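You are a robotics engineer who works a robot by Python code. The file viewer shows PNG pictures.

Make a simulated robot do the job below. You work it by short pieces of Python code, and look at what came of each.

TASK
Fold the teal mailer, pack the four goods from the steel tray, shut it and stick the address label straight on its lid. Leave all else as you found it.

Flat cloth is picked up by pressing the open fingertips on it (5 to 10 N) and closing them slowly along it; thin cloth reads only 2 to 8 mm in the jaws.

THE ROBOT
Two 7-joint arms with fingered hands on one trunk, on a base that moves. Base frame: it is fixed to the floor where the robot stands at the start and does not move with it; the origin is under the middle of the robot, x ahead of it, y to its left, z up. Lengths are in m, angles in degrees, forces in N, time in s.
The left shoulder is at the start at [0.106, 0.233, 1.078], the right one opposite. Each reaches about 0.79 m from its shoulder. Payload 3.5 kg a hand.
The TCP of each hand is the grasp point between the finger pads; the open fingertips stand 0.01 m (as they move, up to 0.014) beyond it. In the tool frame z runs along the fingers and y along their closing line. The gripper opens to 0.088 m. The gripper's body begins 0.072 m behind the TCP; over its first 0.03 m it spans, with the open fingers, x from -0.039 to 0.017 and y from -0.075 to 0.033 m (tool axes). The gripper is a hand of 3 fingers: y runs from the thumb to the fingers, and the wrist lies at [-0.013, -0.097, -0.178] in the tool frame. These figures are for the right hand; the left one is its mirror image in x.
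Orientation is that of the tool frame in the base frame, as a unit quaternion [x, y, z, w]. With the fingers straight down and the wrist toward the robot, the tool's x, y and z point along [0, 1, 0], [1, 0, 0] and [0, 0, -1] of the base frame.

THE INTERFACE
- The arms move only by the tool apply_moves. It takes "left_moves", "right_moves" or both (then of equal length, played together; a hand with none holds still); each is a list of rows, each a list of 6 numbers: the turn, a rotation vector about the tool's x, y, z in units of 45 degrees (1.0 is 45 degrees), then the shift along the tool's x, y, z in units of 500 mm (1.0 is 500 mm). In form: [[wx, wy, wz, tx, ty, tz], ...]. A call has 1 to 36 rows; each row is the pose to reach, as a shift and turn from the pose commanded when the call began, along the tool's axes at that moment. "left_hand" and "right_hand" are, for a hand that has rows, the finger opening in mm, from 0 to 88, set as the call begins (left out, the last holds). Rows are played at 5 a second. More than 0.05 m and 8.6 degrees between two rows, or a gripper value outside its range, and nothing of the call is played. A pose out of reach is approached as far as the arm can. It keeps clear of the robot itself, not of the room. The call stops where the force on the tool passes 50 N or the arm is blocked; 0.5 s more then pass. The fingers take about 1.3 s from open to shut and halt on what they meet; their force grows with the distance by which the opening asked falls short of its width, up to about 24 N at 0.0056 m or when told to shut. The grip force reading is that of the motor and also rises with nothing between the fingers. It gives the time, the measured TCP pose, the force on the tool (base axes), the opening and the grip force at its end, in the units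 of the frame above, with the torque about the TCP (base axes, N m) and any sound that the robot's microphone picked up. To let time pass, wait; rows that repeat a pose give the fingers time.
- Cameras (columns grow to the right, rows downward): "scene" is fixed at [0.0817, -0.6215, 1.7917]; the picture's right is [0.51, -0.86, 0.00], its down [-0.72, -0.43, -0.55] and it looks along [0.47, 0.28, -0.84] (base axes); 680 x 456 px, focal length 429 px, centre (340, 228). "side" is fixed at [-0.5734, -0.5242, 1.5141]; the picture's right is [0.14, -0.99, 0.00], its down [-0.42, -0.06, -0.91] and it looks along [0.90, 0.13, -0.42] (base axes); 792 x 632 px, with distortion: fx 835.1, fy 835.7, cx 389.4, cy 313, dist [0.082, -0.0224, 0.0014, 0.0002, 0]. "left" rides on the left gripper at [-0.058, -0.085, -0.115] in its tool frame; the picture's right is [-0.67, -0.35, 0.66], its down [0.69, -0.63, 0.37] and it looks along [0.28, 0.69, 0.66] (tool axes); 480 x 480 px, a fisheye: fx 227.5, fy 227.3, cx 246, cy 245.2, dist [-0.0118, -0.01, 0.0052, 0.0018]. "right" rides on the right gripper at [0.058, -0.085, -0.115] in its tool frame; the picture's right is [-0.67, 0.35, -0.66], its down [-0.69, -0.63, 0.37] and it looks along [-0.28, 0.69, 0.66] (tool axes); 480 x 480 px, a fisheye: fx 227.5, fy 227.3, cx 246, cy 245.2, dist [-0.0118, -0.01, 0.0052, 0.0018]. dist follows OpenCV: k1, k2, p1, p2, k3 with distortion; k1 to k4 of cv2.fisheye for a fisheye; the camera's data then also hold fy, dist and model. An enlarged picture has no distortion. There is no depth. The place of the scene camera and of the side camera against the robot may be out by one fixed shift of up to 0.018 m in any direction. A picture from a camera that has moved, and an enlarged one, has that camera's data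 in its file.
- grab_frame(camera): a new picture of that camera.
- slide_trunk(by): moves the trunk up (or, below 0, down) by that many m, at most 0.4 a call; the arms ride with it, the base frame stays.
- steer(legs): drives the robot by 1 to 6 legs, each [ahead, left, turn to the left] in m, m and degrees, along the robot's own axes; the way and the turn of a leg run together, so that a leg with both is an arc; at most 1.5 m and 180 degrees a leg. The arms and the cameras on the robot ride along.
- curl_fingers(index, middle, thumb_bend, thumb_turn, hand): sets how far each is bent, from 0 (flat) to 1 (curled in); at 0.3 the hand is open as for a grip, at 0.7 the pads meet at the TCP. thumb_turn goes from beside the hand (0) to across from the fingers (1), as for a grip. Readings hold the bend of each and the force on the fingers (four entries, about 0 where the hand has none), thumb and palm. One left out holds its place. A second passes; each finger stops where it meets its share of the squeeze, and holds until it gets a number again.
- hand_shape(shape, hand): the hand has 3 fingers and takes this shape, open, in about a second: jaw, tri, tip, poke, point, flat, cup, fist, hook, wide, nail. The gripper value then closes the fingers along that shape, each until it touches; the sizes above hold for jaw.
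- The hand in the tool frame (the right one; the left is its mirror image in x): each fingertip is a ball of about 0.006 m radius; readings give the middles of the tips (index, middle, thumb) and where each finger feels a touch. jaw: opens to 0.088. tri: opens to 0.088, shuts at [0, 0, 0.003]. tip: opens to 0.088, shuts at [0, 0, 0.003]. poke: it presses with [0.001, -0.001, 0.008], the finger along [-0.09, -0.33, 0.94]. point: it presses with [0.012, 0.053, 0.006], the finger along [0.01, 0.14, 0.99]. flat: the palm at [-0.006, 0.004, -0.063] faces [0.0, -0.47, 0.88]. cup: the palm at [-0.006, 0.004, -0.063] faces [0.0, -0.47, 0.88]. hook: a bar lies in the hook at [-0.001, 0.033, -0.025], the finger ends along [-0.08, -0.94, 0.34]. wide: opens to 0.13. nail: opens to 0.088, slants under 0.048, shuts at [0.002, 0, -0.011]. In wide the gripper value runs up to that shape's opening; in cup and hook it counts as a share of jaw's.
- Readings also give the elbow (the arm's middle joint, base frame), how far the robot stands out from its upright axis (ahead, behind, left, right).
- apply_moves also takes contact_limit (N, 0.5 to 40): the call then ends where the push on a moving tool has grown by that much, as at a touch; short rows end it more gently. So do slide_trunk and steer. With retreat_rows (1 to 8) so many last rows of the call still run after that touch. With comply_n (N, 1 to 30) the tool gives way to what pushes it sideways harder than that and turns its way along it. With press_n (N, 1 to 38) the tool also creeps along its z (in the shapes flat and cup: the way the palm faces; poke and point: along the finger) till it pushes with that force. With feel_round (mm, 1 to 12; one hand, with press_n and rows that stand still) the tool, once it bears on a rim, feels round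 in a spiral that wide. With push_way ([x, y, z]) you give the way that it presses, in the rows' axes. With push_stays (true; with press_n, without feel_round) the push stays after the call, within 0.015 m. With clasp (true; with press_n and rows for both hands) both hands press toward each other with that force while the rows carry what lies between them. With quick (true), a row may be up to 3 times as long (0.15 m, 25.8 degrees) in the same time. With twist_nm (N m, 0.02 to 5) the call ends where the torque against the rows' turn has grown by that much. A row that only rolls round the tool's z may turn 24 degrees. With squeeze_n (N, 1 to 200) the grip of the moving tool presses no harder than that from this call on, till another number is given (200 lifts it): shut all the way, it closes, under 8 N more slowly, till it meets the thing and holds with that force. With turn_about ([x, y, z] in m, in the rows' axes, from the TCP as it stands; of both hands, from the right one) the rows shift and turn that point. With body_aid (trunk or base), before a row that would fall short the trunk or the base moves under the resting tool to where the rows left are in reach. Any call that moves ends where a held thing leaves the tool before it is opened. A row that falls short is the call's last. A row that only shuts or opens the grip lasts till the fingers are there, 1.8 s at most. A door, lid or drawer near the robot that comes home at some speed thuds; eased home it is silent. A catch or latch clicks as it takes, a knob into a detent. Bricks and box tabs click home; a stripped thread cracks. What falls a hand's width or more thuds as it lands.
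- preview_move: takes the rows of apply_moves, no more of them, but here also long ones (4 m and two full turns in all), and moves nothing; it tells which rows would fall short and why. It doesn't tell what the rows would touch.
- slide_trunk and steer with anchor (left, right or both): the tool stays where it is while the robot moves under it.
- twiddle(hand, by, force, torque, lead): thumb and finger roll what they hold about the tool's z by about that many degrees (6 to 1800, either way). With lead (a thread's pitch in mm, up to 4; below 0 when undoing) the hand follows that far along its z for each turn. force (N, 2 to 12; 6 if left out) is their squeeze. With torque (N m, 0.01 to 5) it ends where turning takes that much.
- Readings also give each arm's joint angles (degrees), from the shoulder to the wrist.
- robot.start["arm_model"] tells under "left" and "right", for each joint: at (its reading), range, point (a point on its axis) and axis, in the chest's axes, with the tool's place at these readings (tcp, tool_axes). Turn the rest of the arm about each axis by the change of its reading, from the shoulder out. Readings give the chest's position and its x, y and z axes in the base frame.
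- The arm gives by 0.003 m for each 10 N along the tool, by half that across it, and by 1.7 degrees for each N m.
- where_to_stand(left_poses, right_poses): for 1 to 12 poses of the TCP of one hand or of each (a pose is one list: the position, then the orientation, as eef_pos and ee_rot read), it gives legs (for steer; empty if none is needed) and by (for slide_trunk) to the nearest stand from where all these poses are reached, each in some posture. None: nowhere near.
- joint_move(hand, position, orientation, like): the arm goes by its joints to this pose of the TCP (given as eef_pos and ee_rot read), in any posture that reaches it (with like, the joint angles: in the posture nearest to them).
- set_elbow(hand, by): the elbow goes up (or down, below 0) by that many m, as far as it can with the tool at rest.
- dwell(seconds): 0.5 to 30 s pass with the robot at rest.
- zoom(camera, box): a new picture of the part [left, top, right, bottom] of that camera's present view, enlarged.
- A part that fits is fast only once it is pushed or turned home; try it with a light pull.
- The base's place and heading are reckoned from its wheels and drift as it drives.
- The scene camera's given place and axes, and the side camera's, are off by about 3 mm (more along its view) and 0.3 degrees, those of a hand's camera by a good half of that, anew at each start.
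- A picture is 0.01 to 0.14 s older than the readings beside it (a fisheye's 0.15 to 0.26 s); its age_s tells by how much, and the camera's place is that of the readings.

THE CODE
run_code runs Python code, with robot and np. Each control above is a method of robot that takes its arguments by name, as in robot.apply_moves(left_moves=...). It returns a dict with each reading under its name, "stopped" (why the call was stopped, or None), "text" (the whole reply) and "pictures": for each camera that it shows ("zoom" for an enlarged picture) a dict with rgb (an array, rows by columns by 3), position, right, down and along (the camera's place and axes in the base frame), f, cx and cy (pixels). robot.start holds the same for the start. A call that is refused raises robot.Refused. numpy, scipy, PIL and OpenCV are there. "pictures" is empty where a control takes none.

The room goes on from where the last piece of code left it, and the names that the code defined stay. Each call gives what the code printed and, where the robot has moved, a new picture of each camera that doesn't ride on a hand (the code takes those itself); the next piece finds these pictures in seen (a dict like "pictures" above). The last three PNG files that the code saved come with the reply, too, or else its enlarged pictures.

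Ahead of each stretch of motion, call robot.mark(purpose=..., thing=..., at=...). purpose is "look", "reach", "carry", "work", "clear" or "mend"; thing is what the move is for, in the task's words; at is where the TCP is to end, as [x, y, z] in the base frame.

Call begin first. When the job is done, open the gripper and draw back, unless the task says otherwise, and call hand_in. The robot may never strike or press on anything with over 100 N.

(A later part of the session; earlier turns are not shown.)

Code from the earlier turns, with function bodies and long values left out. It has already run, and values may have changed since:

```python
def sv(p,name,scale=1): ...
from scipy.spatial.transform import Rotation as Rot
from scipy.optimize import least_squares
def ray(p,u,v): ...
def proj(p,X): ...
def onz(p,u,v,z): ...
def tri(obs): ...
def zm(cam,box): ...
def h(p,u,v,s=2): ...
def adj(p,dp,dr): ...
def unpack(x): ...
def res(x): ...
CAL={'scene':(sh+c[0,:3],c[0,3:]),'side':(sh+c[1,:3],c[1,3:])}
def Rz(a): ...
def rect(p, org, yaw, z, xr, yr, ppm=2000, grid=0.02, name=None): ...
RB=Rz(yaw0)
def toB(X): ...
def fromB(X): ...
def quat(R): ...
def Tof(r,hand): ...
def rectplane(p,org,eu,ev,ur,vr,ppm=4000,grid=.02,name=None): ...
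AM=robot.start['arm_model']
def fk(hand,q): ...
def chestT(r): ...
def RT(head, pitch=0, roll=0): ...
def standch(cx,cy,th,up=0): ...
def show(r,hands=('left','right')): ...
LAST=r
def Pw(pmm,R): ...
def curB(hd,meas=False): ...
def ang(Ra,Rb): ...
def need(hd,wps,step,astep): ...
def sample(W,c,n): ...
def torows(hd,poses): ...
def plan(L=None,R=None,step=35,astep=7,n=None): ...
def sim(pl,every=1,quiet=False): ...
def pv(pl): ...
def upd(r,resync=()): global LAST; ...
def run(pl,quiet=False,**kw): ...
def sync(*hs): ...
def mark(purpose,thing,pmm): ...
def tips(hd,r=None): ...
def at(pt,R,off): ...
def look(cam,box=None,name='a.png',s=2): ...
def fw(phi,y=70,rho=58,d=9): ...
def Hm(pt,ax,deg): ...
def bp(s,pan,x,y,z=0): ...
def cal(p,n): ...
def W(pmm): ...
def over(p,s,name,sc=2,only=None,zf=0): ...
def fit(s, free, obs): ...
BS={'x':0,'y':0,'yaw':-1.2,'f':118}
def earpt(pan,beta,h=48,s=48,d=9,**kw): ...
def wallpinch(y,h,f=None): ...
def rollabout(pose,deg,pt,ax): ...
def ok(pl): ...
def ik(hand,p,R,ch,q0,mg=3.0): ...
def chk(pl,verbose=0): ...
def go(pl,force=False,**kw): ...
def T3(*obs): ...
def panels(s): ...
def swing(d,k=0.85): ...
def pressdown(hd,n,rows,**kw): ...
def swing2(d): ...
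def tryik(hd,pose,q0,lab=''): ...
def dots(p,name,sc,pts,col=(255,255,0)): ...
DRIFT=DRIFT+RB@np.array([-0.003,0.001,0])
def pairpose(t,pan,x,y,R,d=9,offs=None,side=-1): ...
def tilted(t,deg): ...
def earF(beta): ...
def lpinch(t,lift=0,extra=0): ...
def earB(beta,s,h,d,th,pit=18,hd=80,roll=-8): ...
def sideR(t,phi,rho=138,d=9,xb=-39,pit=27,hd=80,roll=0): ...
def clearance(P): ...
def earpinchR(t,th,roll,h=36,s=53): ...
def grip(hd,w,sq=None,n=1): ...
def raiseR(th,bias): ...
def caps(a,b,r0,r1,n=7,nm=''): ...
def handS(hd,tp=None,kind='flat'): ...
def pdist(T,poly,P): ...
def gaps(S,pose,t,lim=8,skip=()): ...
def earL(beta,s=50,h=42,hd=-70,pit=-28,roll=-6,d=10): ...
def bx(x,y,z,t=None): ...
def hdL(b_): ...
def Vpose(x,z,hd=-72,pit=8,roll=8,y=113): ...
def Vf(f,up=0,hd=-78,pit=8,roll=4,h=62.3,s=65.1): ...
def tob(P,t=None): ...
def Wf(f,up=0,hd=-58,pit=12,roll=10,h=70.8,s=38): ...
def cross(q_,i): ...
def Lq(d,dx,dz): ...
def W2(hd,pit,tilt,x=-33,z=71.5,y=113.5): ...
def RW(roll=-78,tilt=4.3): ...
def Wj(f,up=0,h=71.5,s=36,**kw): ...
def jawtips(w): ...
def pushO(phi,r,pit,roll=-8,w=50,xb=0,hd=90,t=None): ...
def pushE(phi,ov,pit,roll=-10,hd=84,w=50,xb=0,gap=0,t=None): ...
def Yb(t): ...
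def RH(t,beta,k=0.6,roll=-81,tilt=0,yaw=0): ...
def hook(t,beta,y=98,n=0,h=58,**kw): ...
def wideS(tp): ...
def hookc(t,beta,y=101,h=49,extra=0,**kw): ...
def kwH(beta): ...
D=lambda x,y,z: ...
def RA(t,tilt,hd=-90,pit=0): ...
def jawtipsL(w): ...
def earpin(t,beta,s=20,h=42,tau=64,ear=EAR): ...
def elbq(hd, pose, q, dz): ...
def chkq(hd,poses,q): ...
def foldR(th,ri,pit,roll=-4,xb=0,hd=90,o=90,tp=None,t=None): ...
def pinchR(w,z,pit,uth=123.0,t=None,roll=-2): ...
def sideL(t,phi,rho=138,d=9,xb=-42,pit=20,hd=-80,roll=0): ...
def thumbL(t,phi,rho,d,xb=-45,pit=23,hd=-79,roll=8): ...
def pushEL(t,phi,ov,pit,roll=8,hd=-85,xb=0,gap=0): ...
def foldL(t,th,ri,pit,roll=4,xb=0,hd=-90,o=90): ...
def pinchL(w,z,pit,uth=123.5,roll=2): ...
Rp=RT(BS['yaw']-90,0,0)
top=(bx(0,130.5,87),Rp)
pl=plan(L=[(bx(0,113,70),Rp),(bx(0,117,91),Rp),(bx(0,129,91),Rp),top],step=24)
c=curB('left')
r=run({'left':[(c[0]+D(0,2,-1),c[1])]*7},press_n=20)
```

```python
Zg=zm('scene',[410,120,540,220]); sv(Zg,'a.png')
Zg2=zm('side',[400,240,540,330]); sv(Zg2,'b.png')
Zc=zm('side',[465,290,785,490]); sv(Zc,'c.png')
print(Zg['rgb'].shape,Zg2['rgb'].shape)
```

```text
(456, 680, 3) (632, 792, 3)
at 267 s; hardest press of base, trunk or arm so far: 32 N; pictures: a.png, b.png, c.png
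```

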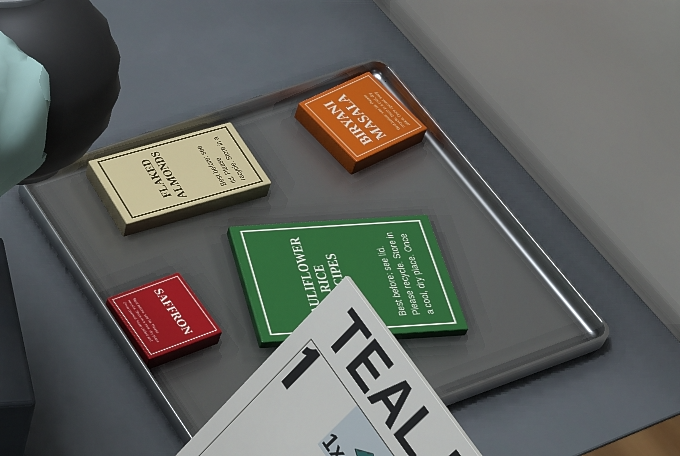

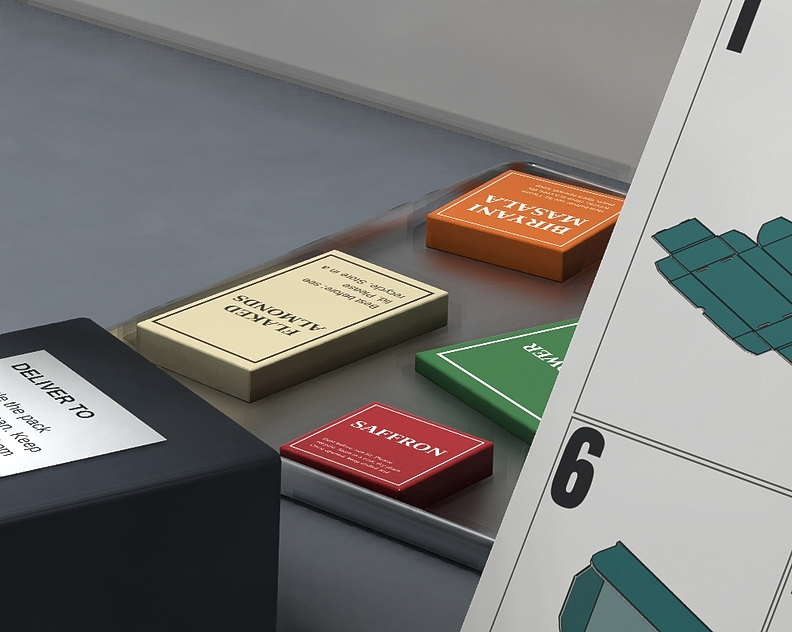

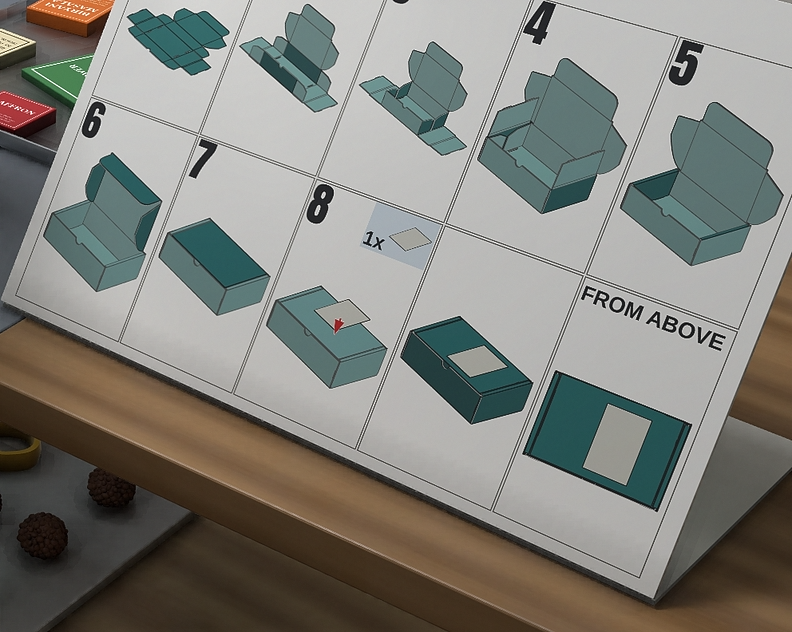

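```python
print(CAL.keys(),DRIFT)
A=cal(Zg,'scene');B_=cal(Zg2,'side')
T=lambda a,b: T3((A,1,*a),(B_,1,*b))
print('alm top FL',T((88,160),(136,325)))
print('alm top FR',T((124,218),(250,371)))
print('alm top BR',T((271,182),(448,292)))
print('alm top BL',T((228,122),(333,251)))
print('alm bot FR',T((128,235),(250,402)))
print('alm bot BR',T((269,198),(447,322)))
print('mas top FL',T((298,105),(428,213)))
print('mas top FR',T((351,156),(563,250)))
print('mas top BL',T((371,71),(508,169)))
print('mas bot FR',T((351,174),(562,282)))
print('saf top FL',T((107,298),(280,446)))
print('saf top FR',T((148,360),(404,490)))
print('saf top BR',T((222,330),(493,444)))
print('saf top BL',T((179,272),(373,402)))
print('saf bot BR',T((219,342),(493,473)))
print('book top FL',T((229,226),(416,353)))
print('book bot FL',T((226,238),(416,371)))
```

```text
dict_keys(['scene', 'side']) [-0.005 -0.002  0.001]
alm top FL (array([ 177.7, -304.1,   16.7]), [0.0001, 0.0001])
alm top FR (array([ 174.6, -355.8,   15.9]), [0.0014, 0.0014])
alm top BR (array([ 271.6, -367.8,   17.9]), [0.0002, 0.0002])
alm top BL (array([ 275.1, -313.3,   17.5]), [0.0002, 0.0002])
alm bot FR (array([ 176.1, -358.1,    3.8]), [0.0011, 0.0011])
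alm bot BR (array([ 270.1, -370.4,    7.4]), [0.0014, 0.0014])
mas top FL (array([ 321.8, -320.6,   20.2]), [0.0003, 0.0003])
mas top FR (array([ 330.3, -372.1,   17.8]), [0.0019, 0.0019])
mas top BL (array([ 384.4, -311.3,   16.8]), [0.0011, 0.0011])
mas bot FR (array([ 330.1, -374.9,    5.7]), [0.0001, 0.0001])
saf top FL (array([ 131.7, -405.4,   17.2]), [0.0002, 0.0002])
saf top FR (array([ 129.5, -457. ,   18.5]), [0.0005, 0.0005])
saf top BR (array([ 182.3, -453.7,   15.6]), [0.0001, 0.0001])
saf top BL (array([ 182.1, -404.9,   16. ]), [0.0005, 0.0005])
saf bot BR (array([ 181.9, -454.7,    5.7]), [0.0002, 0.0002])
book top FL (array([ 232.3, -383.9,   11.9]), [0.0001, 0.0001])
book bot FL (array([ 228. , -388.1,    7.6]), [0.0006, 0.0006])
at 267 s; hardest press of base, trunk or arm so far: 32 N; pictures: none, as the robot has not moved
```

```python
o=fromB([0,0,0]);yw=np.arctan2(RB[1,0],RB[0,0]);print(o,np.degrees(yw))
rect(A,o,yw,o[2]+0.017,(0.10,0.43),(-0.57,-0.27),ppm=2500,name='a.png')
def onB(p,u,v,z,s=1): return (toB(onz(p,(u+.5)/s-.5,(v+.5)/s-.5,o[2]+z/1000))*1000).round(1)
for nm,z,pts in [('alm',17,[(88,160),(124,218),(271,182),(228,122)]),('mas',19,[(298,105),(351,156),(428,124),(371,71)]),('saf',16.5,[(107,298),(148,360),(222,330),(179,272)]),('book',11,[(229,226),(261,343),(469,329),(429,215)])]:
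    Q=np.array([onB(A,u,v,z) for u,v in pts]);print(nm,Q[:,:2].tolist(),'c',Q.mean(0).round(1),'sides',[round(float(np.linalg.norm(Q[i]-Q[(i+1)%4])),1) for i in range(4)],'ang',[round(float(np.degrees(np.arctan2(*(Q[j]-Q[i])[1::-1]))),1) for i,j in((0,3),(1,2),(1,0),(2,3))])
for nm,z,pts in [('alm',17,[(136,325),(250,371),(448,292),(333,251)]),('saf',16.5,[(280,446),(404,490),(493,444),(373,402)]),('mas',19,[(428,213),(563,250),(508,169)])]:
    Q=np.array([onB(B_,u,v,z) for u,v in pts]);print('side',nm,Q[:,:2].tolist())
```

```text
[ 0.9508 -0.0353  0.8505] -34.808669900903034
alm [[177.5, -304.2], [173.5, -355.1], [272.2, -367.4], [275.4, -312.8]] c [ 224.6 -334.9   17. ] sides [51.1, 99.5, 54.7, 98.3] ang [-5.0, -7.1, 85.5, 86.6]
mas [[322.9, -320.0], [328.7, -371.0], [389.0, -368.2], [383.0, -314.0]] c [ 355.9 -343.3   19. ] sides [51.3, 60.4, 54.5, 60.4] ang [5.7, 2.7, 96.5, 96.3]
saf [[132.1, -405.1], [130.4, -455.3], [181.8, -454.2], [182.0, -405.7]] c [ 156.6 -430.1   16.5] sides [50.2, 51.4, 48.5, 49.9] ang [-0.7, 1.2, 88.1, 89.8]
book [[232.9, -383.4], [201.0, -468.9], [319.6, -511.1], [350.8, -427.0]] c [ 276.1 -447.6   11. ] sides [91.3, 125.9, 89.7, 125.7] ang [-20.3, -19.6, 69.5, 69.6]
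side alm [[177.1, -304.7], [172.8, -359.0], [273.2, -366.3], [276.1, -312.7]]
side saf [[132.8, -404.3], [133.0, -455.0], [180.7, -454.7], [181.2, -404.9]]
side mas [[324.3, -318.4], [328.1, -375.8], [379.7, -313.4]]
at 267 s; hardest press of base, trunk or arm so far: 32 N; pictures: a.png
```

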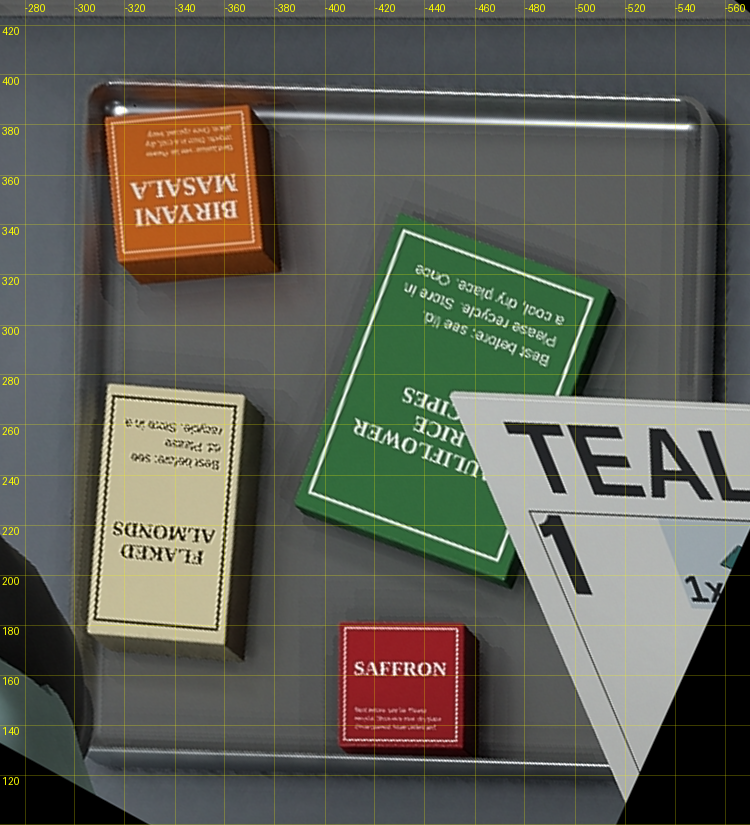

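```python
Z1=zm('scene',[440,122,510,169]); sv(Z1,'a.png')
Z2=zm('side',[410,250,530,310]); sv(Z2,'b.png')
rect(cal(Z1,'scene'),o,yw,o[2]+0.012,(0.22,0.42),(-0.44,-0.27),ppm=4500,grid=0.01,name='c.png')
```

```text
at 267 s; hardest press of base, trunk or arm so far: 32 N; pictures: a.png, b.png, c.png
```

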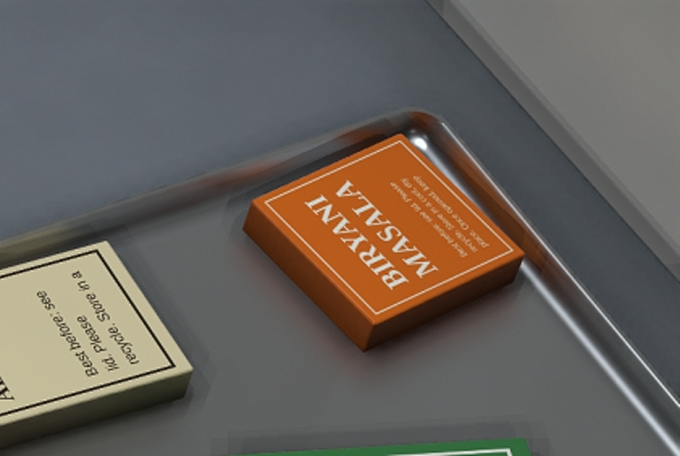

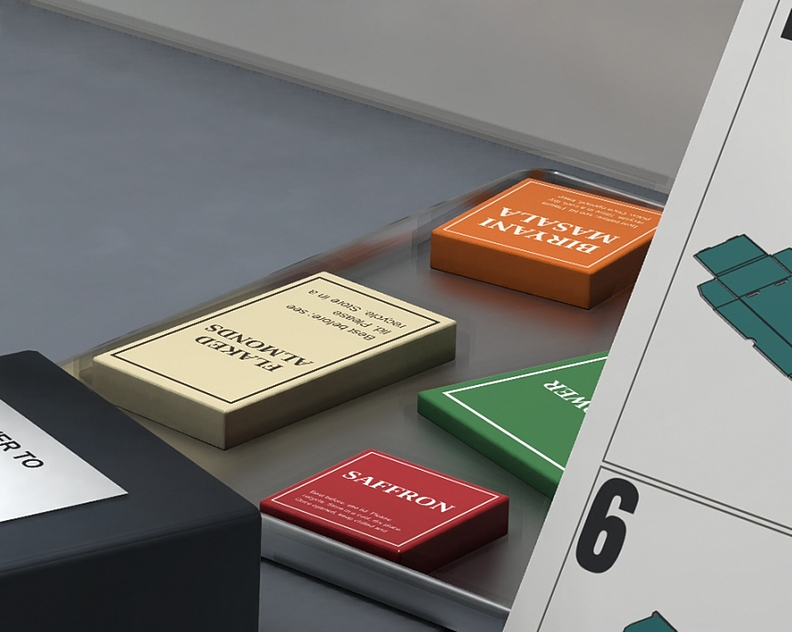

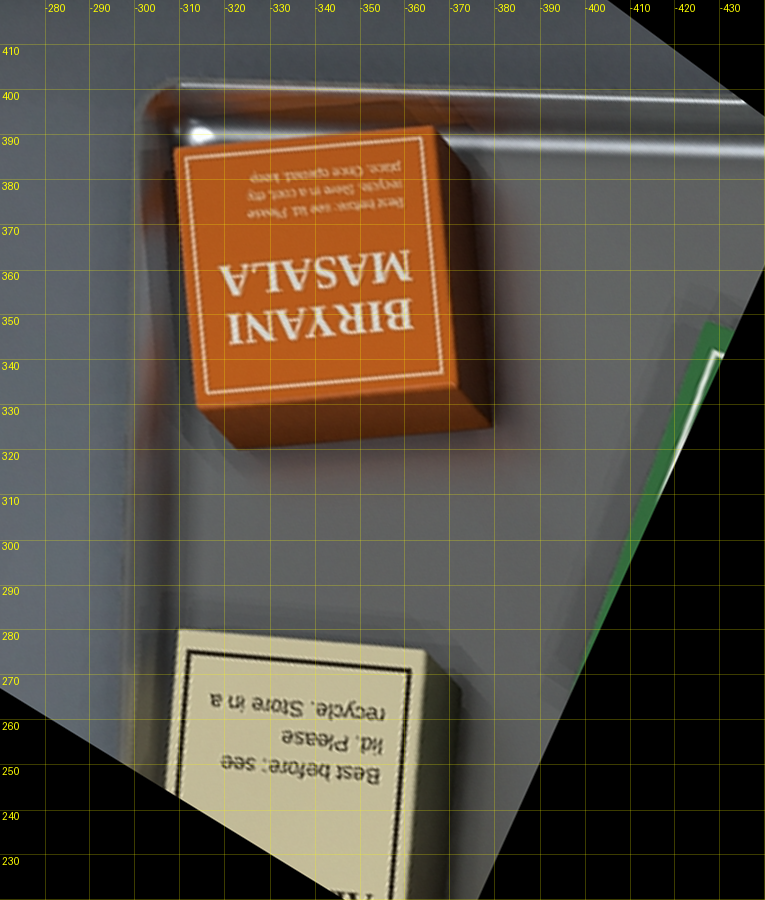

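```python
print(AM['right']['range'],AM['left']['range'])
ch=chestT(LAST)
c=curB('right',True);print(c[0],np.degrees(np.arctan2(c[1][1,1],c[1][0,1])))
def pathq(hd,wps,q=None,start=None,lab=''):
    q=np.array(LAST[hd+'_joint angles'] if q is None else q,float)
    Wp=[start or curB(hd,True)]+wps
    cc=np.concatenate([[0],np.cumsum([max(np.linalg.norm(b[0]-a[0])/35,ang(a[1],b[1])/7,1e-4) for a,b in zip(Wp,Wp[1:])])])
    ps=sample(Wp,cc,int(np.ceil(cc[-1])))
    rg=np.array(AM[hd]['range']);worst={};mm=99;emax=0
    for p,R in ps:
        q,e,er,pt=ik(hd,*Pw(p,R),ch,q);Bp=np.array([toB(x) for x in pt])*1000
        cl=clearance(np.concatenate([np.linspace(Bp[1],Bp[3],6),np.linspace(Bp[3],Bp[5],8)]))
        for k,v in cl.items(): worst[k]=min(worst.get(k,1e9),v)
        m=np.minimum(q-rg[:,0],rg[:,1]-q);mm=min(mm,m.min());emax=max(emax,e)
    print(lab,'n',len(ps),'err %.0f'%emax,'mar %.0f'%mm,q.round(),'elb',Bp[3].round(),'wr',Bp[5].round(),'d %.0f'%np.linalg.norm(Bp[5]-Bp[1]),{k:int(v) for k,v in worst.items() if v<130})
    return q
G={'alm':np.array([224.7,-335.5,11]),'mas':np.array([354,-344,12]),'saf':np.array([157,-430,11]),'book':np.array([276,-447.6,11])}
up_=(c[0]+[0,0,110],c[1])
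for nm,hs in [('alm',(85,-5,-95)),('mas',(95.5,5.5,-84.5)),('saf',(90,0,-90)),('book',(70,-110))]:
    for hh in hs:
        for ro in (0,20*np.sign(-hh)) if abs(hh)>10 else (0,):
            R=RT(hh,0,ro);Rm=RT((hh+97)/2,0,ro/2)
            pathq('right',[up_,((up_[0]+G[nm])/2+[0,0,60],Rm),(G[nm]+[0,0,80],R),(G[nm],R)],lab='%s %d %d z%s'%(nm,hh,ro,R[:,2].round(1)))
```

```text
[[-66.0, 170.0], [-23.0, 147.0], [-147.0, 147.0], [2.0, 144.0], [-164.0, 164.0], [-164.0, 164.0], [-172.0, 172.0]] [[-66.0, 170.0], [-23.0, 147.0], [-147.0, 147.0], [2.0, 144.0], [-164.0, 164.0], [-164.0, 164.0], [-172.0, 172.0]]
[-40.7015 -91.0819  10.9   ] 97.51493524671359
alm 85 0 z[ 0.  0. -1.] n 16 err 0 mar 27 [ 71.  48. -72.  53. 136. -62. -45.] elb [  -4. -584.  264.] wr [ 229. -433.  189.] d 551 {'card': 51}
alm 85 -20 z[ 0.3 -0.  -0.9] n 16 err 0 mar 46 [ 72.  57. -82.  77. 106. -32. -36.] elb [ -11. -627.  288.] wr [ 168. -428.  182.] d 496 {'card': 48}
alm -5 0 z[ 0.  0. -1.] n 21 err 0 mar 39 [  89.   48. -103.   81.   72.  -65.  115.] elb [   7. -558.  332.] wr [ 127. -340.  189.] d 484 {'card': 106}
alm -95 0 z[ 0.  0. -1.] n 33 err 9 mar 3 [  89.   10. -132.   11.  155. -113.  169.] elb [ -38. -384.  262.] wr [ 204. -247.  193.] d 590 {}
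alm -95 20 z[ 0.3 -0.  -0.9] n 34 err 28 mar 3 [  86.    5. -144.    5.  153. -104.  169.] elb [ -52. -375.  239.] wr [ 190. -234.  176.] d 589 {}
mas 95 0 z[ 0.  0. -1.] n 19 err 53 mar 9 [ 79.  31. -78.  11. 154. -70. -74.] elb [  -2. -488.  265.] wr [ 275. -447.  201.] d 590 {'card': 113}
mas 95 -20 z[ 0.3  0.  -0.9] n 19 err 24 mar 9 [ 77.  30. -74.  11. 150. -60. -90.] elb [  -4. -487.  257.] wr [ 271. -446.  185.] d 590 {'card': 90}
mas 5 0 z[ 0.  0. -1.] n 19 err 3 mar 9 [ 82.  23. -91.  11. 103. -45.  38.] elb [ -13. -446.  260.] wr [ 255. -367.  189.] d 590 {'card': 126}
mas -84 0 z[ 0.  0. -1.] n 32 err 58 mar 9 [ 85.  17. -89.  11.  96. -92. 147.] elb [ -24. -411.  267.] wr [ 233. -299.  203.] d 590 {}
mas -84 20 z[ 0.3  0.  -0.9] n 32 err 33 mar 9 [ 83.  15. -89.  11.  84. -83. 158.] elb [ -30. -405.  255.] wr [ 222. -287.  180.] d 590 {}
saf 90 0 z[ 0.  0. -1.] n 17 err 0 mar 22 [ 64.  69. -74.  80. 139. -55. -51.] elb [ -41. -692.  292.] wr [ 170. -527.  189.] d 486 {'card': 2}
saf 90 -20 z[ 0.3 -0.  -0.9] n 17 err 0 mar 33 [ 66.  77. -84.  98. 111. -25. -49.] elb [ -57. -718.  319.] wr [ 108. -527.  182.] d 429 {'card': 11}
saf 0 0 z[ 0.  0. -1.] n 20 err 0 mar 25 [  81.   70. -100.  108.   58.  -67.  119.] elb [ -26. -670.  343.] wr [  60. -443.  189.] d 392 {'disp': 114, 'card': 75}
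saf -90 0 z[ 0.  0. -1.] n 33 err 6 mar 3 [ 108.   32. -144.   70.  145.  -82.  169.] elb [  -3. -465.  393.] wr [ 159. -339.  192.] d 513 {}
saf -90 20 z[ 0.3  0.  -0.9] n 33 err 14 mar 3 [  36.    0.    2.   89.   17. -149.  166.] elb [-150. -463.   70.] wr [  84. -333.  174.] d 460 {'table': 76, 'disp': 13, 'card': 71}
book 70 0 z[ 0.  0. -1.] n 20 err 0 mar 22 [ 68.  54. -71.  43. 142. -62. -48.] elb [ -12. -617.  267.] wr [ 255. -543.  189.] d 567 {'card': 8}
book 70 -20 z[ 0.3 -0.1 -0.9] n 20 err 0 mar 42 [ 69.  65. -82.  70. 112. -30. -38.] elb [ -26. -665.  295.] wr [ 197. -522.  182.] d 513 {'card': 8}
book -110 0 z[ 0.  0. -1.] n 36 err 22 mar 3 [  86.   22. -132.   11.  156. -110.  169.] elb [ -12. -445.  264.] wr [ 256. -365.  198.] d 590 {}
book -110 20 z[ 0.3 -0.1 -0.9] n 36 err 19 mar 3 [  83.   17. -144.    5.  155. -101.  169.] elb [ -23. -434.  241.] wr [ 246. -349.  181.] d 589 {}
at 267 s; hardest press of base, trunk or arm so far: 32 N; pictures: none, as the robot has not moved
```

```python
print(T3((cal(Z1,'scene'),1,410,109),(cal(Z2,'side'),1,538,171)))
def selfm(hd,pose,q0,lab='',chh=None,j3s=(-70,-85,-100,-115,-130,-142)):
    chh=chh or ch
    cp_,cR_=chh;p,R=Pw(*pose);pc=cR_.T@(p-cp_);Rc=cR_.T@R;rg=np.array(AM[hd]['range']);q=np.array(q0,float)
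    print(lab)
    for j3 in j3s:
        def f(q):
            a,b,pt=fk(hd,q);return np.concatenate([(a-pc)*1000,Rot.from_matrix(b@Rc.T).as_rotvec()*200,[(q[2]-j3)*.5]])
        s=least_squares(f,np.clip(q,rg[:,0]+3.1,rg[:,1]-3.1),bounds=(rg[:,0]+3,rg[:,1]-3),max_nfev=80);q=s.x
        pt=cp_+fk(hd,q)[2]@cR_.T;Bp=np.array([toB(x) for x in pt])*1000
        cl=clearance(np.concatenate([np.linspace(Bp[1],Bp[3],12),np.linspace(Bp[3],Bp[5],16)]))
        print('   err %.0f'%np.linalg.norm(f(q)[:3]),q.round(),'elb',Bp[3].round(),'wr',Bp[5].round(),{k:int(v) for k,v in cl.items() if v<130})
selfm('right',(G['saf'],RT(90,0,0)),[64,69,-74,80,139,-55,-51],'saf 90 0')
selfm('right',(G['saf'],RT(90,0,-15)),[64,69,-74,80,139,-55,-51],'saf 90 -15')
selfm('right',(G['book'],RT(70,0,-15)),[69,65,-82,70,112,-30,-38],'book 70 -15')
selfm('right',(G['book'],RT(70,0,-30)),[69,65,-82,70,112,-30,-38],'book 70 -30')
selfm('right',(G['book'],RT(55,0,-15)),[69,65,-82,70,112,-30,-38],'book 55 -15')
```

```text
(array([ 392.8, -306.2,   16. ]), [0.002, 0.002])
saf 90 0
   err 0 [ 61.  69. -70.  80. 137. -57. -49.] elb [ -44. -694.  284.] wr [ 170. -527.  189.] {'card': 5}
   err 0 [ 70.  70. -85.  81. 146. -51. -56.] elb [ -35. -686.  312.] wr [ 170. -527.  189.] {'card': 6}
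   err 0 [  80.   70. -100.   81.  156.  -46.  -65.] elb [ -28. -674.  337.] wr [ 170. -527.  189.] {'card': 6}
   err 1 [  84.   70. -107.   81.  161.  -43.  -69.] elb [ -25. -667.  348.] wr [ 168. -526.  190.] {'card': 7}
   err 1 [  85.   69. -109.   82.  161.  -42.  -69.] elb [ -24. -666.  353.] wr [ 166. -524.  191.] {'card': 9}
   err 2 [  86.   69. -110.   82.  161.  -41.  -69.] elb [ -24. -664.  356.] wr [ 164. -522.  192.] {'card': 11}
saf 90 -15
   err 0 [ 58.  75. -70.  94. 116. -38. -48.] elb [ -61. -720.  293.] wr [ 123. -527.  186.] {'card': 7}
   err 0 [ 68.  76. -85.  94. 123. -31. -54.] elb [ -52. -711.  320.] wr [ 123. -527.  186.] {'card': 9}
   err 0 [  78.   76. -100.   94.  134.  -24.  -64.] elb [ -43. -699.  345.] wr [ 123. -527.  186.] {'card': 12}
   err 0 [  89.   74. -115.   94.  153.  -19.  -81.] elb [ -35. -682.  370.] wr [ 123. -527.  186.] {'card': 17}
   err 1 [  93.   72. -121.   94.  161.  -17.  -88.] elb [ -31. -673.  380.] wr [ 122. -525.  187.] {'card': 21}
   err 1 [  94.   72. -122.   95.  161.  -16.  -88.] elb [ -31. -670.  383.] wr [ 121. -523.  188.] {'card': 23}
book 70 -15
   err 0 [ 64.  62. -70.  65. 116. -41. -40.] elb [ -27. -661.  273.] wr [ 211. -527.  186.] {'card': 6}
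   err 0 [ 72.  63. -85.  65. 127. -34. -46.] elb [ -20. -655.  298.] wr [ 211. -527.  186.] {'card': 2}
   err 0 [  79.   63. -100.   65.  141.  -28.  -56.] elb [ -14. -644.  322.] wr [ 211. -527.  186.] {'card': 0}
   err 0 [  87.   61. -114.   65.  161.  -24.  -70.] elb [  -8. -629.  342.] wr [ 211. -527.  186.] {'card': 9}
   err 1 [  88.   61. -116.   66.  161.  -23.  -69.] elb [  -7. -626.  346.] wr [ 209. -524.  187.] {'card': 12}
   err 2 [  89.   61. -118.   66.  161.  -22.  -69.] elb [  -7. -625.  349.] wr [ 208. -523.  188.] {'card': 15}
book 70 -30
   err 0 [ 60.  66. -70.  78.  77. -29. -16.] elb [ -39. -682.  271.] wr [ 170. -512.  171.] {'card': 3}
   err 0 [ 69.  67. -85.  79.  76. -21. -12.] elb [ -30. -674.  299.] wr [ 170. -512.  171.] {'card': 2}
   err 0 [  78.   67. -100.   79.   74.  -14.   -5.] elb [ -22. -662.  325.] wr [ 170. -512.  171.] {'card': 8}
   err 0 [  87.   65. -115.   78.   60.   -7.   13.] elb [ -14. -643.  349.] wr [ 170. -512.  171.] {'card': 17}
   err 0 [  95.   61. -130.   78.  -39.   -4.  119.] elb [  -7. -619.  371.] wr [ 170. -512.  171.] {'card': 29}
   err 0 [ 101.   56. -142.   78.  -65.  -11.  157.] elb [  -2. -593.  387.] wr [ 170. -512.  171.] {'card': 41}
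book 55 -15
   err 0 [ 64.  63. -70.  72.  90. -38.  -4.] elb [ -30. -666.  275.] wr [ 193. -508.  186.] {'card': 2}
   err 0 [ 72.  64. -85.  72.  95. -31.  -5.] elb [ -22. -659.  302.] wr [ 193. -508.  186.] {'card': 6}
   err 0 [  80.   64. -100.   72.  101.  -23.   -7.] elb [ -15. -647.  327.] wr [ 193. -508.  186.] {'card': 12}
   err 0 [  88.   62. -115.   72.  113.  -15.  -14.] elb [  -9. -630.  350.] wr [ 193. -508.  186.] {'card': 21}
   err 0 [  96.   58. -130.   72.  145.   -8.  -41.] elb [  -3. -607.  371.] wr [ 193. -508.  186.] {'card': 35}
   err 0 [  98.   57. -135.   72.  161.   -7.  -55.] elb [  -2. -598.  378.] wr [ 192. -506.  186.] {'card': 41}
at 267 s; hardest press of base, trunk or arm so far: 32 N; pictures: none, as the robot has not moved
```

```python
print({k:v for k,v in robot.start.items() if 'chest' in k or 'trunk' in k or 'stands' in k})
print({k:v for k,v in LAST.items() if 'chest' in k or 'trunk' in k or 'stands' in k or 'robot' in k})
print(AM['right']['point'],AM['right']['axis'])
Zb=zm('scene',[80,150,400,440]); sv(Zb,'a.png')
S_=cal(seen['scene'],'scene')
rect(S_,o,yw,0.2,(-0.8,-0.0),(-0.75,0.05),ppm=1000,grid=0.05,name='b.png')
```

```text
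{'trunk travel left (down, up)': [-0.15, 0.305], 'stands out': [0.6, 0.25, 0.444, 0.588], 'chest position': [0.0466, -0.0013, 1.0681], 'chest axes': [[0.9694, 0.0002, -0.2453], [0.0, 1.0, 0.0009], [0.2453, -0.0008, 0.9694]]}
{'trunk travel left (down, up)': [-0.25, 0.204], 'robot x, y, heading': [0.4111, -0.06, -15.1], 'stands out': [0.552, 0.257, 0.545, 0.329], 'chest position': [0.4127, -0.0614, 1.1729], 'chest axes': [[0.9597, -0.2579, -0.112], [0.2595, 0.9657, -0.0005], [0.1083, -0.0286, 0.9937]], 'hardest press of base, trunk or arm so far': '32 N'}
[[0.0359, -0.1721, 0.0006], [0.0549, -0.2353, 0.0142], [0.0574, -0.3218, 0.0402], [0.0784, -0.5161, 0.1242], [0.128, -0.4813, 0.1987], [0.2186, -0.36, 0.3205], [0.2616, -0.36, 0.2861]] [[-0.0013, -0.9551, 0.2963], [-0.292, -0.2831, -0.9136], [0.0282, -0.9573, 0.2876], [-0.8522, 0.1273, 0.5075], [0.4665, 0.6241, 0.6268], [0.9131, -0.2236, 0.341], [0.7809, -0.0008, -0.6247]]
at 267 s; hardest press of base, trunk or arm so far: 32 N; pictures: a.png, b.png
```

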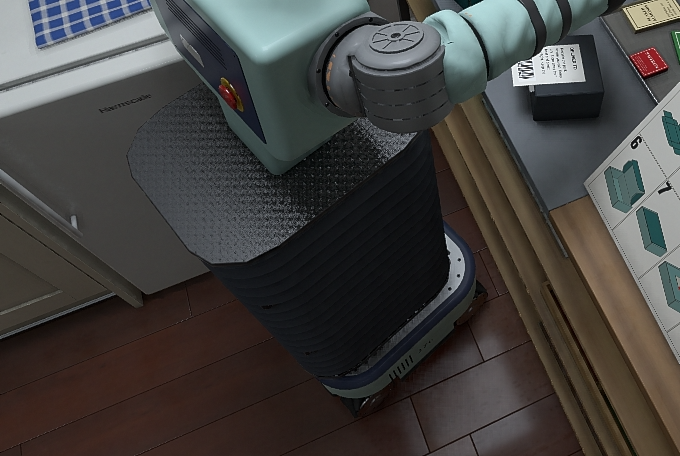

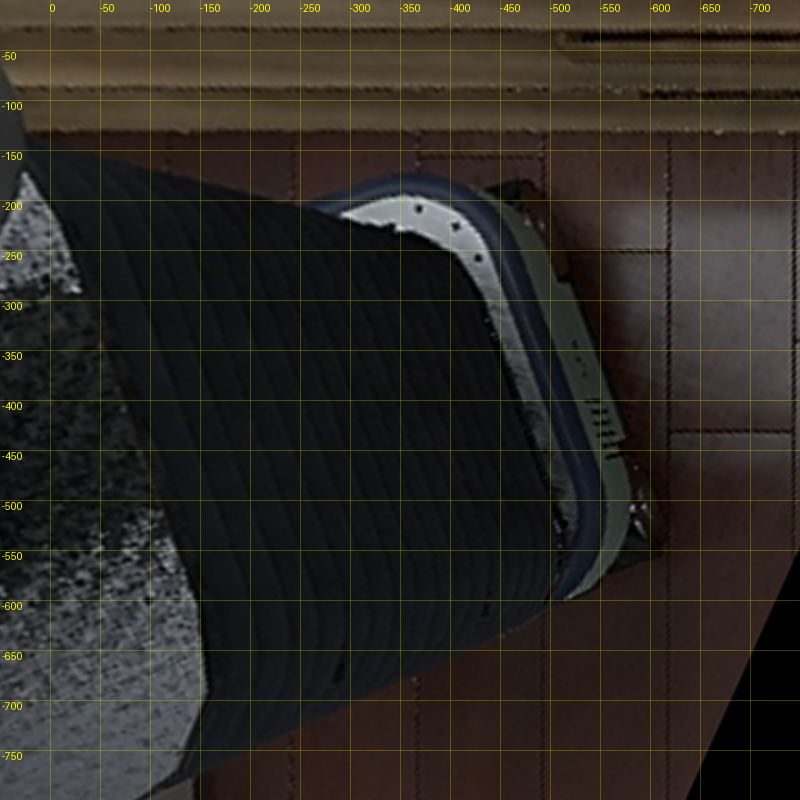

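```python
def chestAt(dz,hdg=None,xy=None):
    rx,ry,rh=LAST['robot x, y, heading'];rh=np.radians(rh if hdg is None else hdg)
    if xy is not None: rx,ry=xy
    u=-dz/0.101;a=0.002+u*0.0446;z=1.1729-u*0.1048;pit=np.radians(6.4+7.8*u)
    return np.array([rx,ry,z])+Rz(rh)@[a,-0.001,0],Rz(rh)@Rot.from_euler('y',pit).as_matrix()
print(chestAt(0),chestT(LAST))
c=curB('right',True);up_=(c[0]+[0,0,110],c[1])
for dz in (0,-0.06,-0.1):
    ch=chestAt(dz);print('dz',dz)
    for nm,hh,pi,ro,dd in [('alm',-5,0,0,(0,0)),('mas',5.5,0,0,(0,0)),('saf',0,0,0,(15,0)),('saf',-80,0,0,(0,0)),('saf',-90,0,0,(0,0)),('book',-85,0,5,(-8,3)),('book',-100,0,5,(-8,3)),('book',-110,0,5,(-8,3))]:
        R=RT(hh,pi,ro);Rm=RT((hh+97)/2,0,ro/2);g_=G[nm]+[*dd,0]
        pathq('right',[up_,((up_[0]+g_)/2+[0,0,60],Rm),(g_+[0,0,60],R),(g_,R)],lab='%s %d %d'%(nm,hh,ro))
ch=chestT(LAST)
```

```text
(array([ 0.4128, -0.0615,  1.1729]), array([[ 0.9595,  0.2605,  0.1076],
       [-0.2589,  0.9655, -0.029 ],
       [-0.1115,  0.    ,  0.9938]])) (array([ 0.4127, -0.0614,  1.1729]), array([[ 0.9597,  0.2595,  0.1083],
       [-0.2579,  0.9657, -0.0286],
       [-0.112 , -0.0005,  0.9937]]))
dz 0
alm -5 0 n 20 err 0 mar 40 [  88.   48. -103.   81.   72.  -66.  115.] elb [   7. -559.  331.] wr [ 127. -340.  189.] d 484 {'card': 105}
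mas 5 0 n 19 err 3 mar 9 [ 82.  23. -91.  11. 103. -45.  38.] elb [ -13. -447.  259.] wr [ 254. -367.  189.] d 590 {'card': 121}
saf 0 0 n 19 err 0 mar 27 [ 81.  69. -99. 104.  59. -65. 116.] elb [ -24. -666.  340.] wr [  75. -443.  189.] d 406 {'disp': 116, 'card': 70}
saf -80 0 n 31 err 2 mar 3 [ 110.   33. -144.   78.  134.  -77.  169.] elb [  -5. -468.  406.] wr [ 134. -338.  190.] d 493 {}
saf -90 0 n 32 err 6 mar 3 [ 108.   32. -144.   70.  145.  -83.  169.] elb [  -3. -465.  393.] wr [ 159. -339.  192.] d 513 {}
book -85 5 n 31 err 0 mar 5 [  87.   33. -110.   38.  117. -100.  163.] elb [   3. -486.  297.] wr [ 232. -351.  187.] d 574 {}
book -100 5 n 34 err 5 mar 3 [  84.   21. -113.   11.  131. -109.  165.] elb [ -16. -436.  259.] wr [ 248. -348.  189.] d 590 {}
book -110 5 n 35 err 12 mar 3 [  85.   19. -139.    7.  161. -110.  169.] elb [ -18. -437.  251.] wr [ 251. -355.  193.] d 589 {}
dz -0.06
alm -5 0 n 20 err 0 mar 33 [ 104.   57. -108.   94.   78.  -70.  119.] elb [  25. -571.  325.] wr [ 127. -340.  189.] d 442 {'card': 86}
mas 5 0 n 19 err 0 mar 41 [  96.   46. -101.   51.   94.  -50.   66.] elb [  34. -524.  275.] wr [ 259. -366.  190.] d 555 {'card': 87}
saf 0 0 n 19 err 0 mar 20 [  98.   78. -105.  116.   67.  -69.  117.] elb [ -16. -677.  327.] wr [  75. -443.  189.] d 361 {'disp': 116, 'card': 63}
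saf -80 0 n 31 err 6 mar 3 [ 125.   42. -144.   89.  136.  -82.  169.] elb [   6. -489.  398.] wr [ 143. -341.  193.] d 458 {}
saf -90 0 n 32 err 10 mar 3 [ 123.   42. -144.   83.  145.  -86.  169.] elb [  10. -486.  388.] wr [ 168. -344.  195.] d 479 {}
book -85 5 n 31 err 0 mar 3 [ 109.   43. -129.   61.  130.  -95.  169.] elb [  29. -499.  327.] wr [ 232. -351.  187.] d 535 {'card': 125}
book -100 5 n 34 err 3 mar 3 [ 109.   33. -144.   45.  155.  -99.  169.] elb [  25. -456.  310.] wr [ 262. -347.  188.] d 564 {}
book -110 5 n 35 err 12 mar 3 [ 106.   32. -144.   38.  161. -103.  169.] elb [  27. -457.  293.] wr [ 277. -360.  190.] d 574 {}
dz -0.1
alm -5 0 n 20 err 0 mar 30 [ 108.   63. -101.  101.   83.  -79.  119.] elb [  34. -591.  293.] wr [ 127. -340.  189.] d 418 {'card': 60}
mas 5 0 n 19 err 0 mar 38 [100.  54. -93.  63.  90. -60.  72.] elb [  48. -552.  251.] wr [ 259. -366.  190.] d 532 {'card': 51}
saf 0 0 n 19 err 0 mar 17 [101.  85. -98. 122.  74. -76. 114.] elb [ -18. -694.  294.] wr [  75. -443.  189.] d 336 {'disp': 116, 'card': 53}
saf -80 0 n 31 err 8 mar 3 [ 134.   48. -144.   95.  138.  -86.  169.] elb [   9. -506.  387.] wr [ 148. -343.  195.] d 438 {'card': 118}
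saf -90 0 n 32 err 13 mar 3 [ 132.   48. -144.   89.  147.  -90.  169.] elb [  14. -503.  377.] wr [ 173. -347.  196.] d 460 {'card': 120}
book -85 5 n 31 err 0 mar 3 [ 123.   46. -138.   71.  135.  -93.  169.] elb [  33. -498.  334.] wr [ 232. -351.  187.] d 512 {'card': 108}
book -100 5 n 34 err 7 mar 3 [ 120.   40. -144.   55.  154. -100.  169.] elb [  37. -470.  313.] wr [ 269. -352.  190.] d 546 {'card': 111}
book -110 5 n 35 err 16 mar 3 [ 117.   39. -144.   48.  161. -104.  169.] elb [  41. -469.  296.] wr [ 287. -365.  192.] d 560 {'card': 114}
at 267 s; hardest press of base, trunk or arm so far: 32 N; pictures: none, as the robot has not moved
```

```python
cL=curB('left');cR_=curB('right')
dv=np.array([32,-33,0.])
Lw_=[(cL[0]+[0,0,30],cL[1]),(cL[0]+D(0,10,62),cL[1])]+[(cL[0]+D(0,10,62)+D(5,35,70)*k/6,cL[1]) for k in range(1,7)]
Rw_=[cR_,cR_]+[(cR_[0]+dv*k,cR_[1]) for k in (0.12,0.32,0.55,0.78,0.93,1)]
pl={'left':Lw_,'right':Rw_}
print(chk(pl),ok(pl))
mark('carry','teal mailer, slid back from the table edge',cR_[0]+dv)
r=run(pl)
sync('left')
Zs=zm('scene',[270,10,420,170]);sv(Zs,'a.png')
```

```text
left n 8 err 0.0 margin 9 (5, 7) maxstep 5 end q [  64.   72.  -39.   85.  155. -109.  -30.] elb [-370.  204.  318.] {}
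right n 8 err 0.0 margin 50 (2, 1) maxstep 2 end q [ 85.  33. -91.  88.  98. -38.   2.] elb [   3. -488.  295.] {}
True True
  ! left off by 8.5 mm 0.9 deg
t 269.8 stopped: None
  left B mm [-76.6 105.8 204.4] F [0.3 0.4 0. ] w 28.9 g 0.1 elb [-369.  206.  316.] q [  63.   73.  -38.   88.  154. -107.  -30.]
  right B mm [  -7.9 -123.9   13.8] F [-0.7  1.6 15.7] w 42.7 g 0.0 elb [   9. -489.  295.] q [ 86.  34. -91.  90.  97. -37.   5.]
   left joints allow a turn about the tool's z of: [10.0, -160.0] | right joints allow a turn about the tool's z of: [0.0, -90.0] | hardest press of base, trunk or arm so far: 32 N | stops so far: 1
at 270 s; hardest press of base, trunk or arm so far: 32 N; pictures: scene, side, a.png
```

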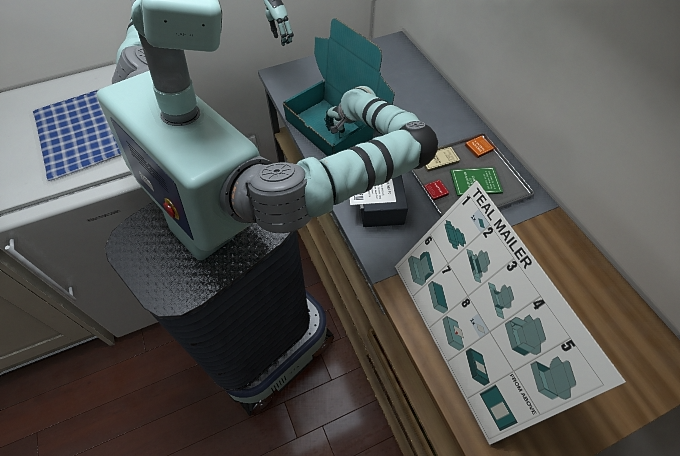

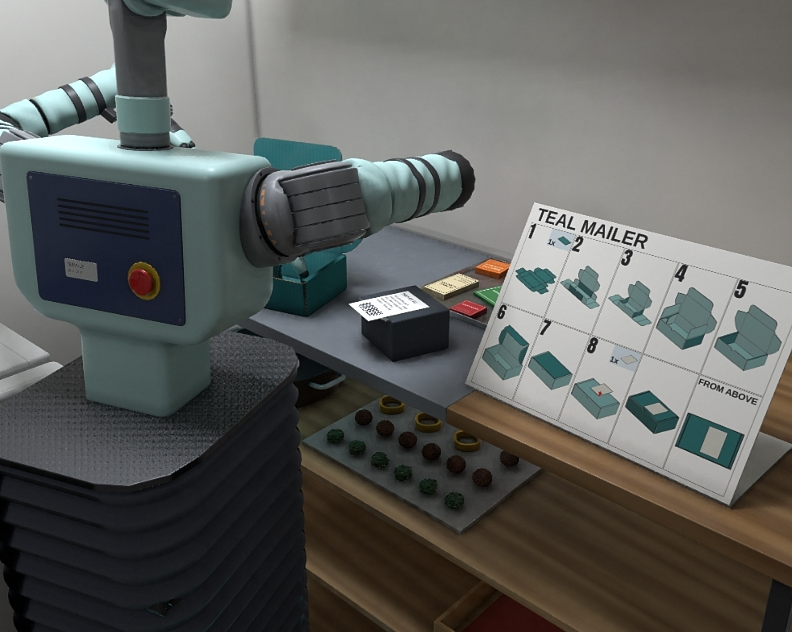

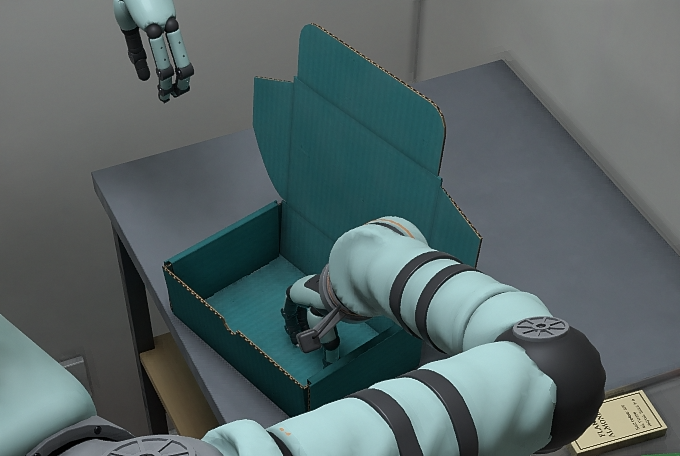

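```python
BS.update(x=-4.5,y=-98,sL=90,iL=90)
over(cal(Zs,'scene'),BS,'a.png',sc=1.5,only=['base','f','b','lid','t','dL','dR','oL','oR','sL','sR'])
ch=chestT(LAST);c=curB('right',True)
q=np.array(LAST['right_joint angles'])
for hh in (97,85,70,55,40,25,10):
    q=tryik('right',(c[0],RT(hh)),q,str(hh))
def prev(hd,wps,**k):
    pl=plan(**{('L' if hd=='left' else 'R'):wps},step=120,astep=25)
    r=robot.preview_move(**{hd+'_moves':torows(hd,pl[hd])});print(len(pl[hd]),r['text'][:600])
prev('right',[(c[0]+[0,0,100],c[1]),(c[0]+[0,0,100],RT(15))])
prev('right',[(c[0]+[0,0,110],c[1]),(np.array([110,-300,130]),RT(20)),(G['book']+[-8,3,60],RT(-85,0,5)),(G['book']+[-8,3,0],RT(-85,0,5))])
```

```text
97 err 0 0 [ 85.  33. -91.  89.  98. -37.   4.] elb [   5. -486.  296.] wr [  17. -219.  192.] d 460 {}
85 err 0 0 [ 88.  34. -95.  94.  79. -36.  34.] elb [   6. -484.  308.] wr [  -4. -222.  192.] d 444 {}
70 err 0 0 [ 83.  33. -89.  98.  64. -50.  62.] elb [   4. -489.  285.] wr [ -29. -219.  192.] d 430 {}
55 err 0 0 [ 81.  31. -87. 100.  59. -65.  85.] elb [   0. -481.  272.] wr [ -53. -211.  192.] d 422 {}
40 err 0 0 [ 81.  27. -86. 100.  60. -80. 105.] elb [  -4. -465.  265.] wr [ -74. -196.  192.] d 422 {}
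25 err 0 0 [ 77.  23. -81.  98.  64. -97. 121.] elb [ -15. -449.  241.] wr [ -90. -176.  192.] d 430 {}
10 err 0 0 [  71.   16.  -73.   93.   67. -117.  136.] elb [ -37. -433.  202.] wr [-101. -153.  192.] d 444 {'disp': 122}
5 every row is in reach
right fingertips at the last pose, as now bent (base frame): [[0.902, -0.137, 0.955], [0.896, -0.15, 0.955], [0.848, -0.124, 0.955]]
9 right hand would fall short: row 9 (row 9: the arm is stretched; short by 0.036 m and 173.0 degrees; another posture of the arm reaches the last pose; with body_aid the robot looks for a place from which the rows are in reach)
right fingertips at the last pose, as now bent (base frame): [[0.906, -0.58, 0.852], [0.895, -0.572, 0.851], [0.929, -0.529, 0.852]]
at 270 s; hardest press of base, trunk or arm so far: 32 N; pictures: scene, side, a.png
```

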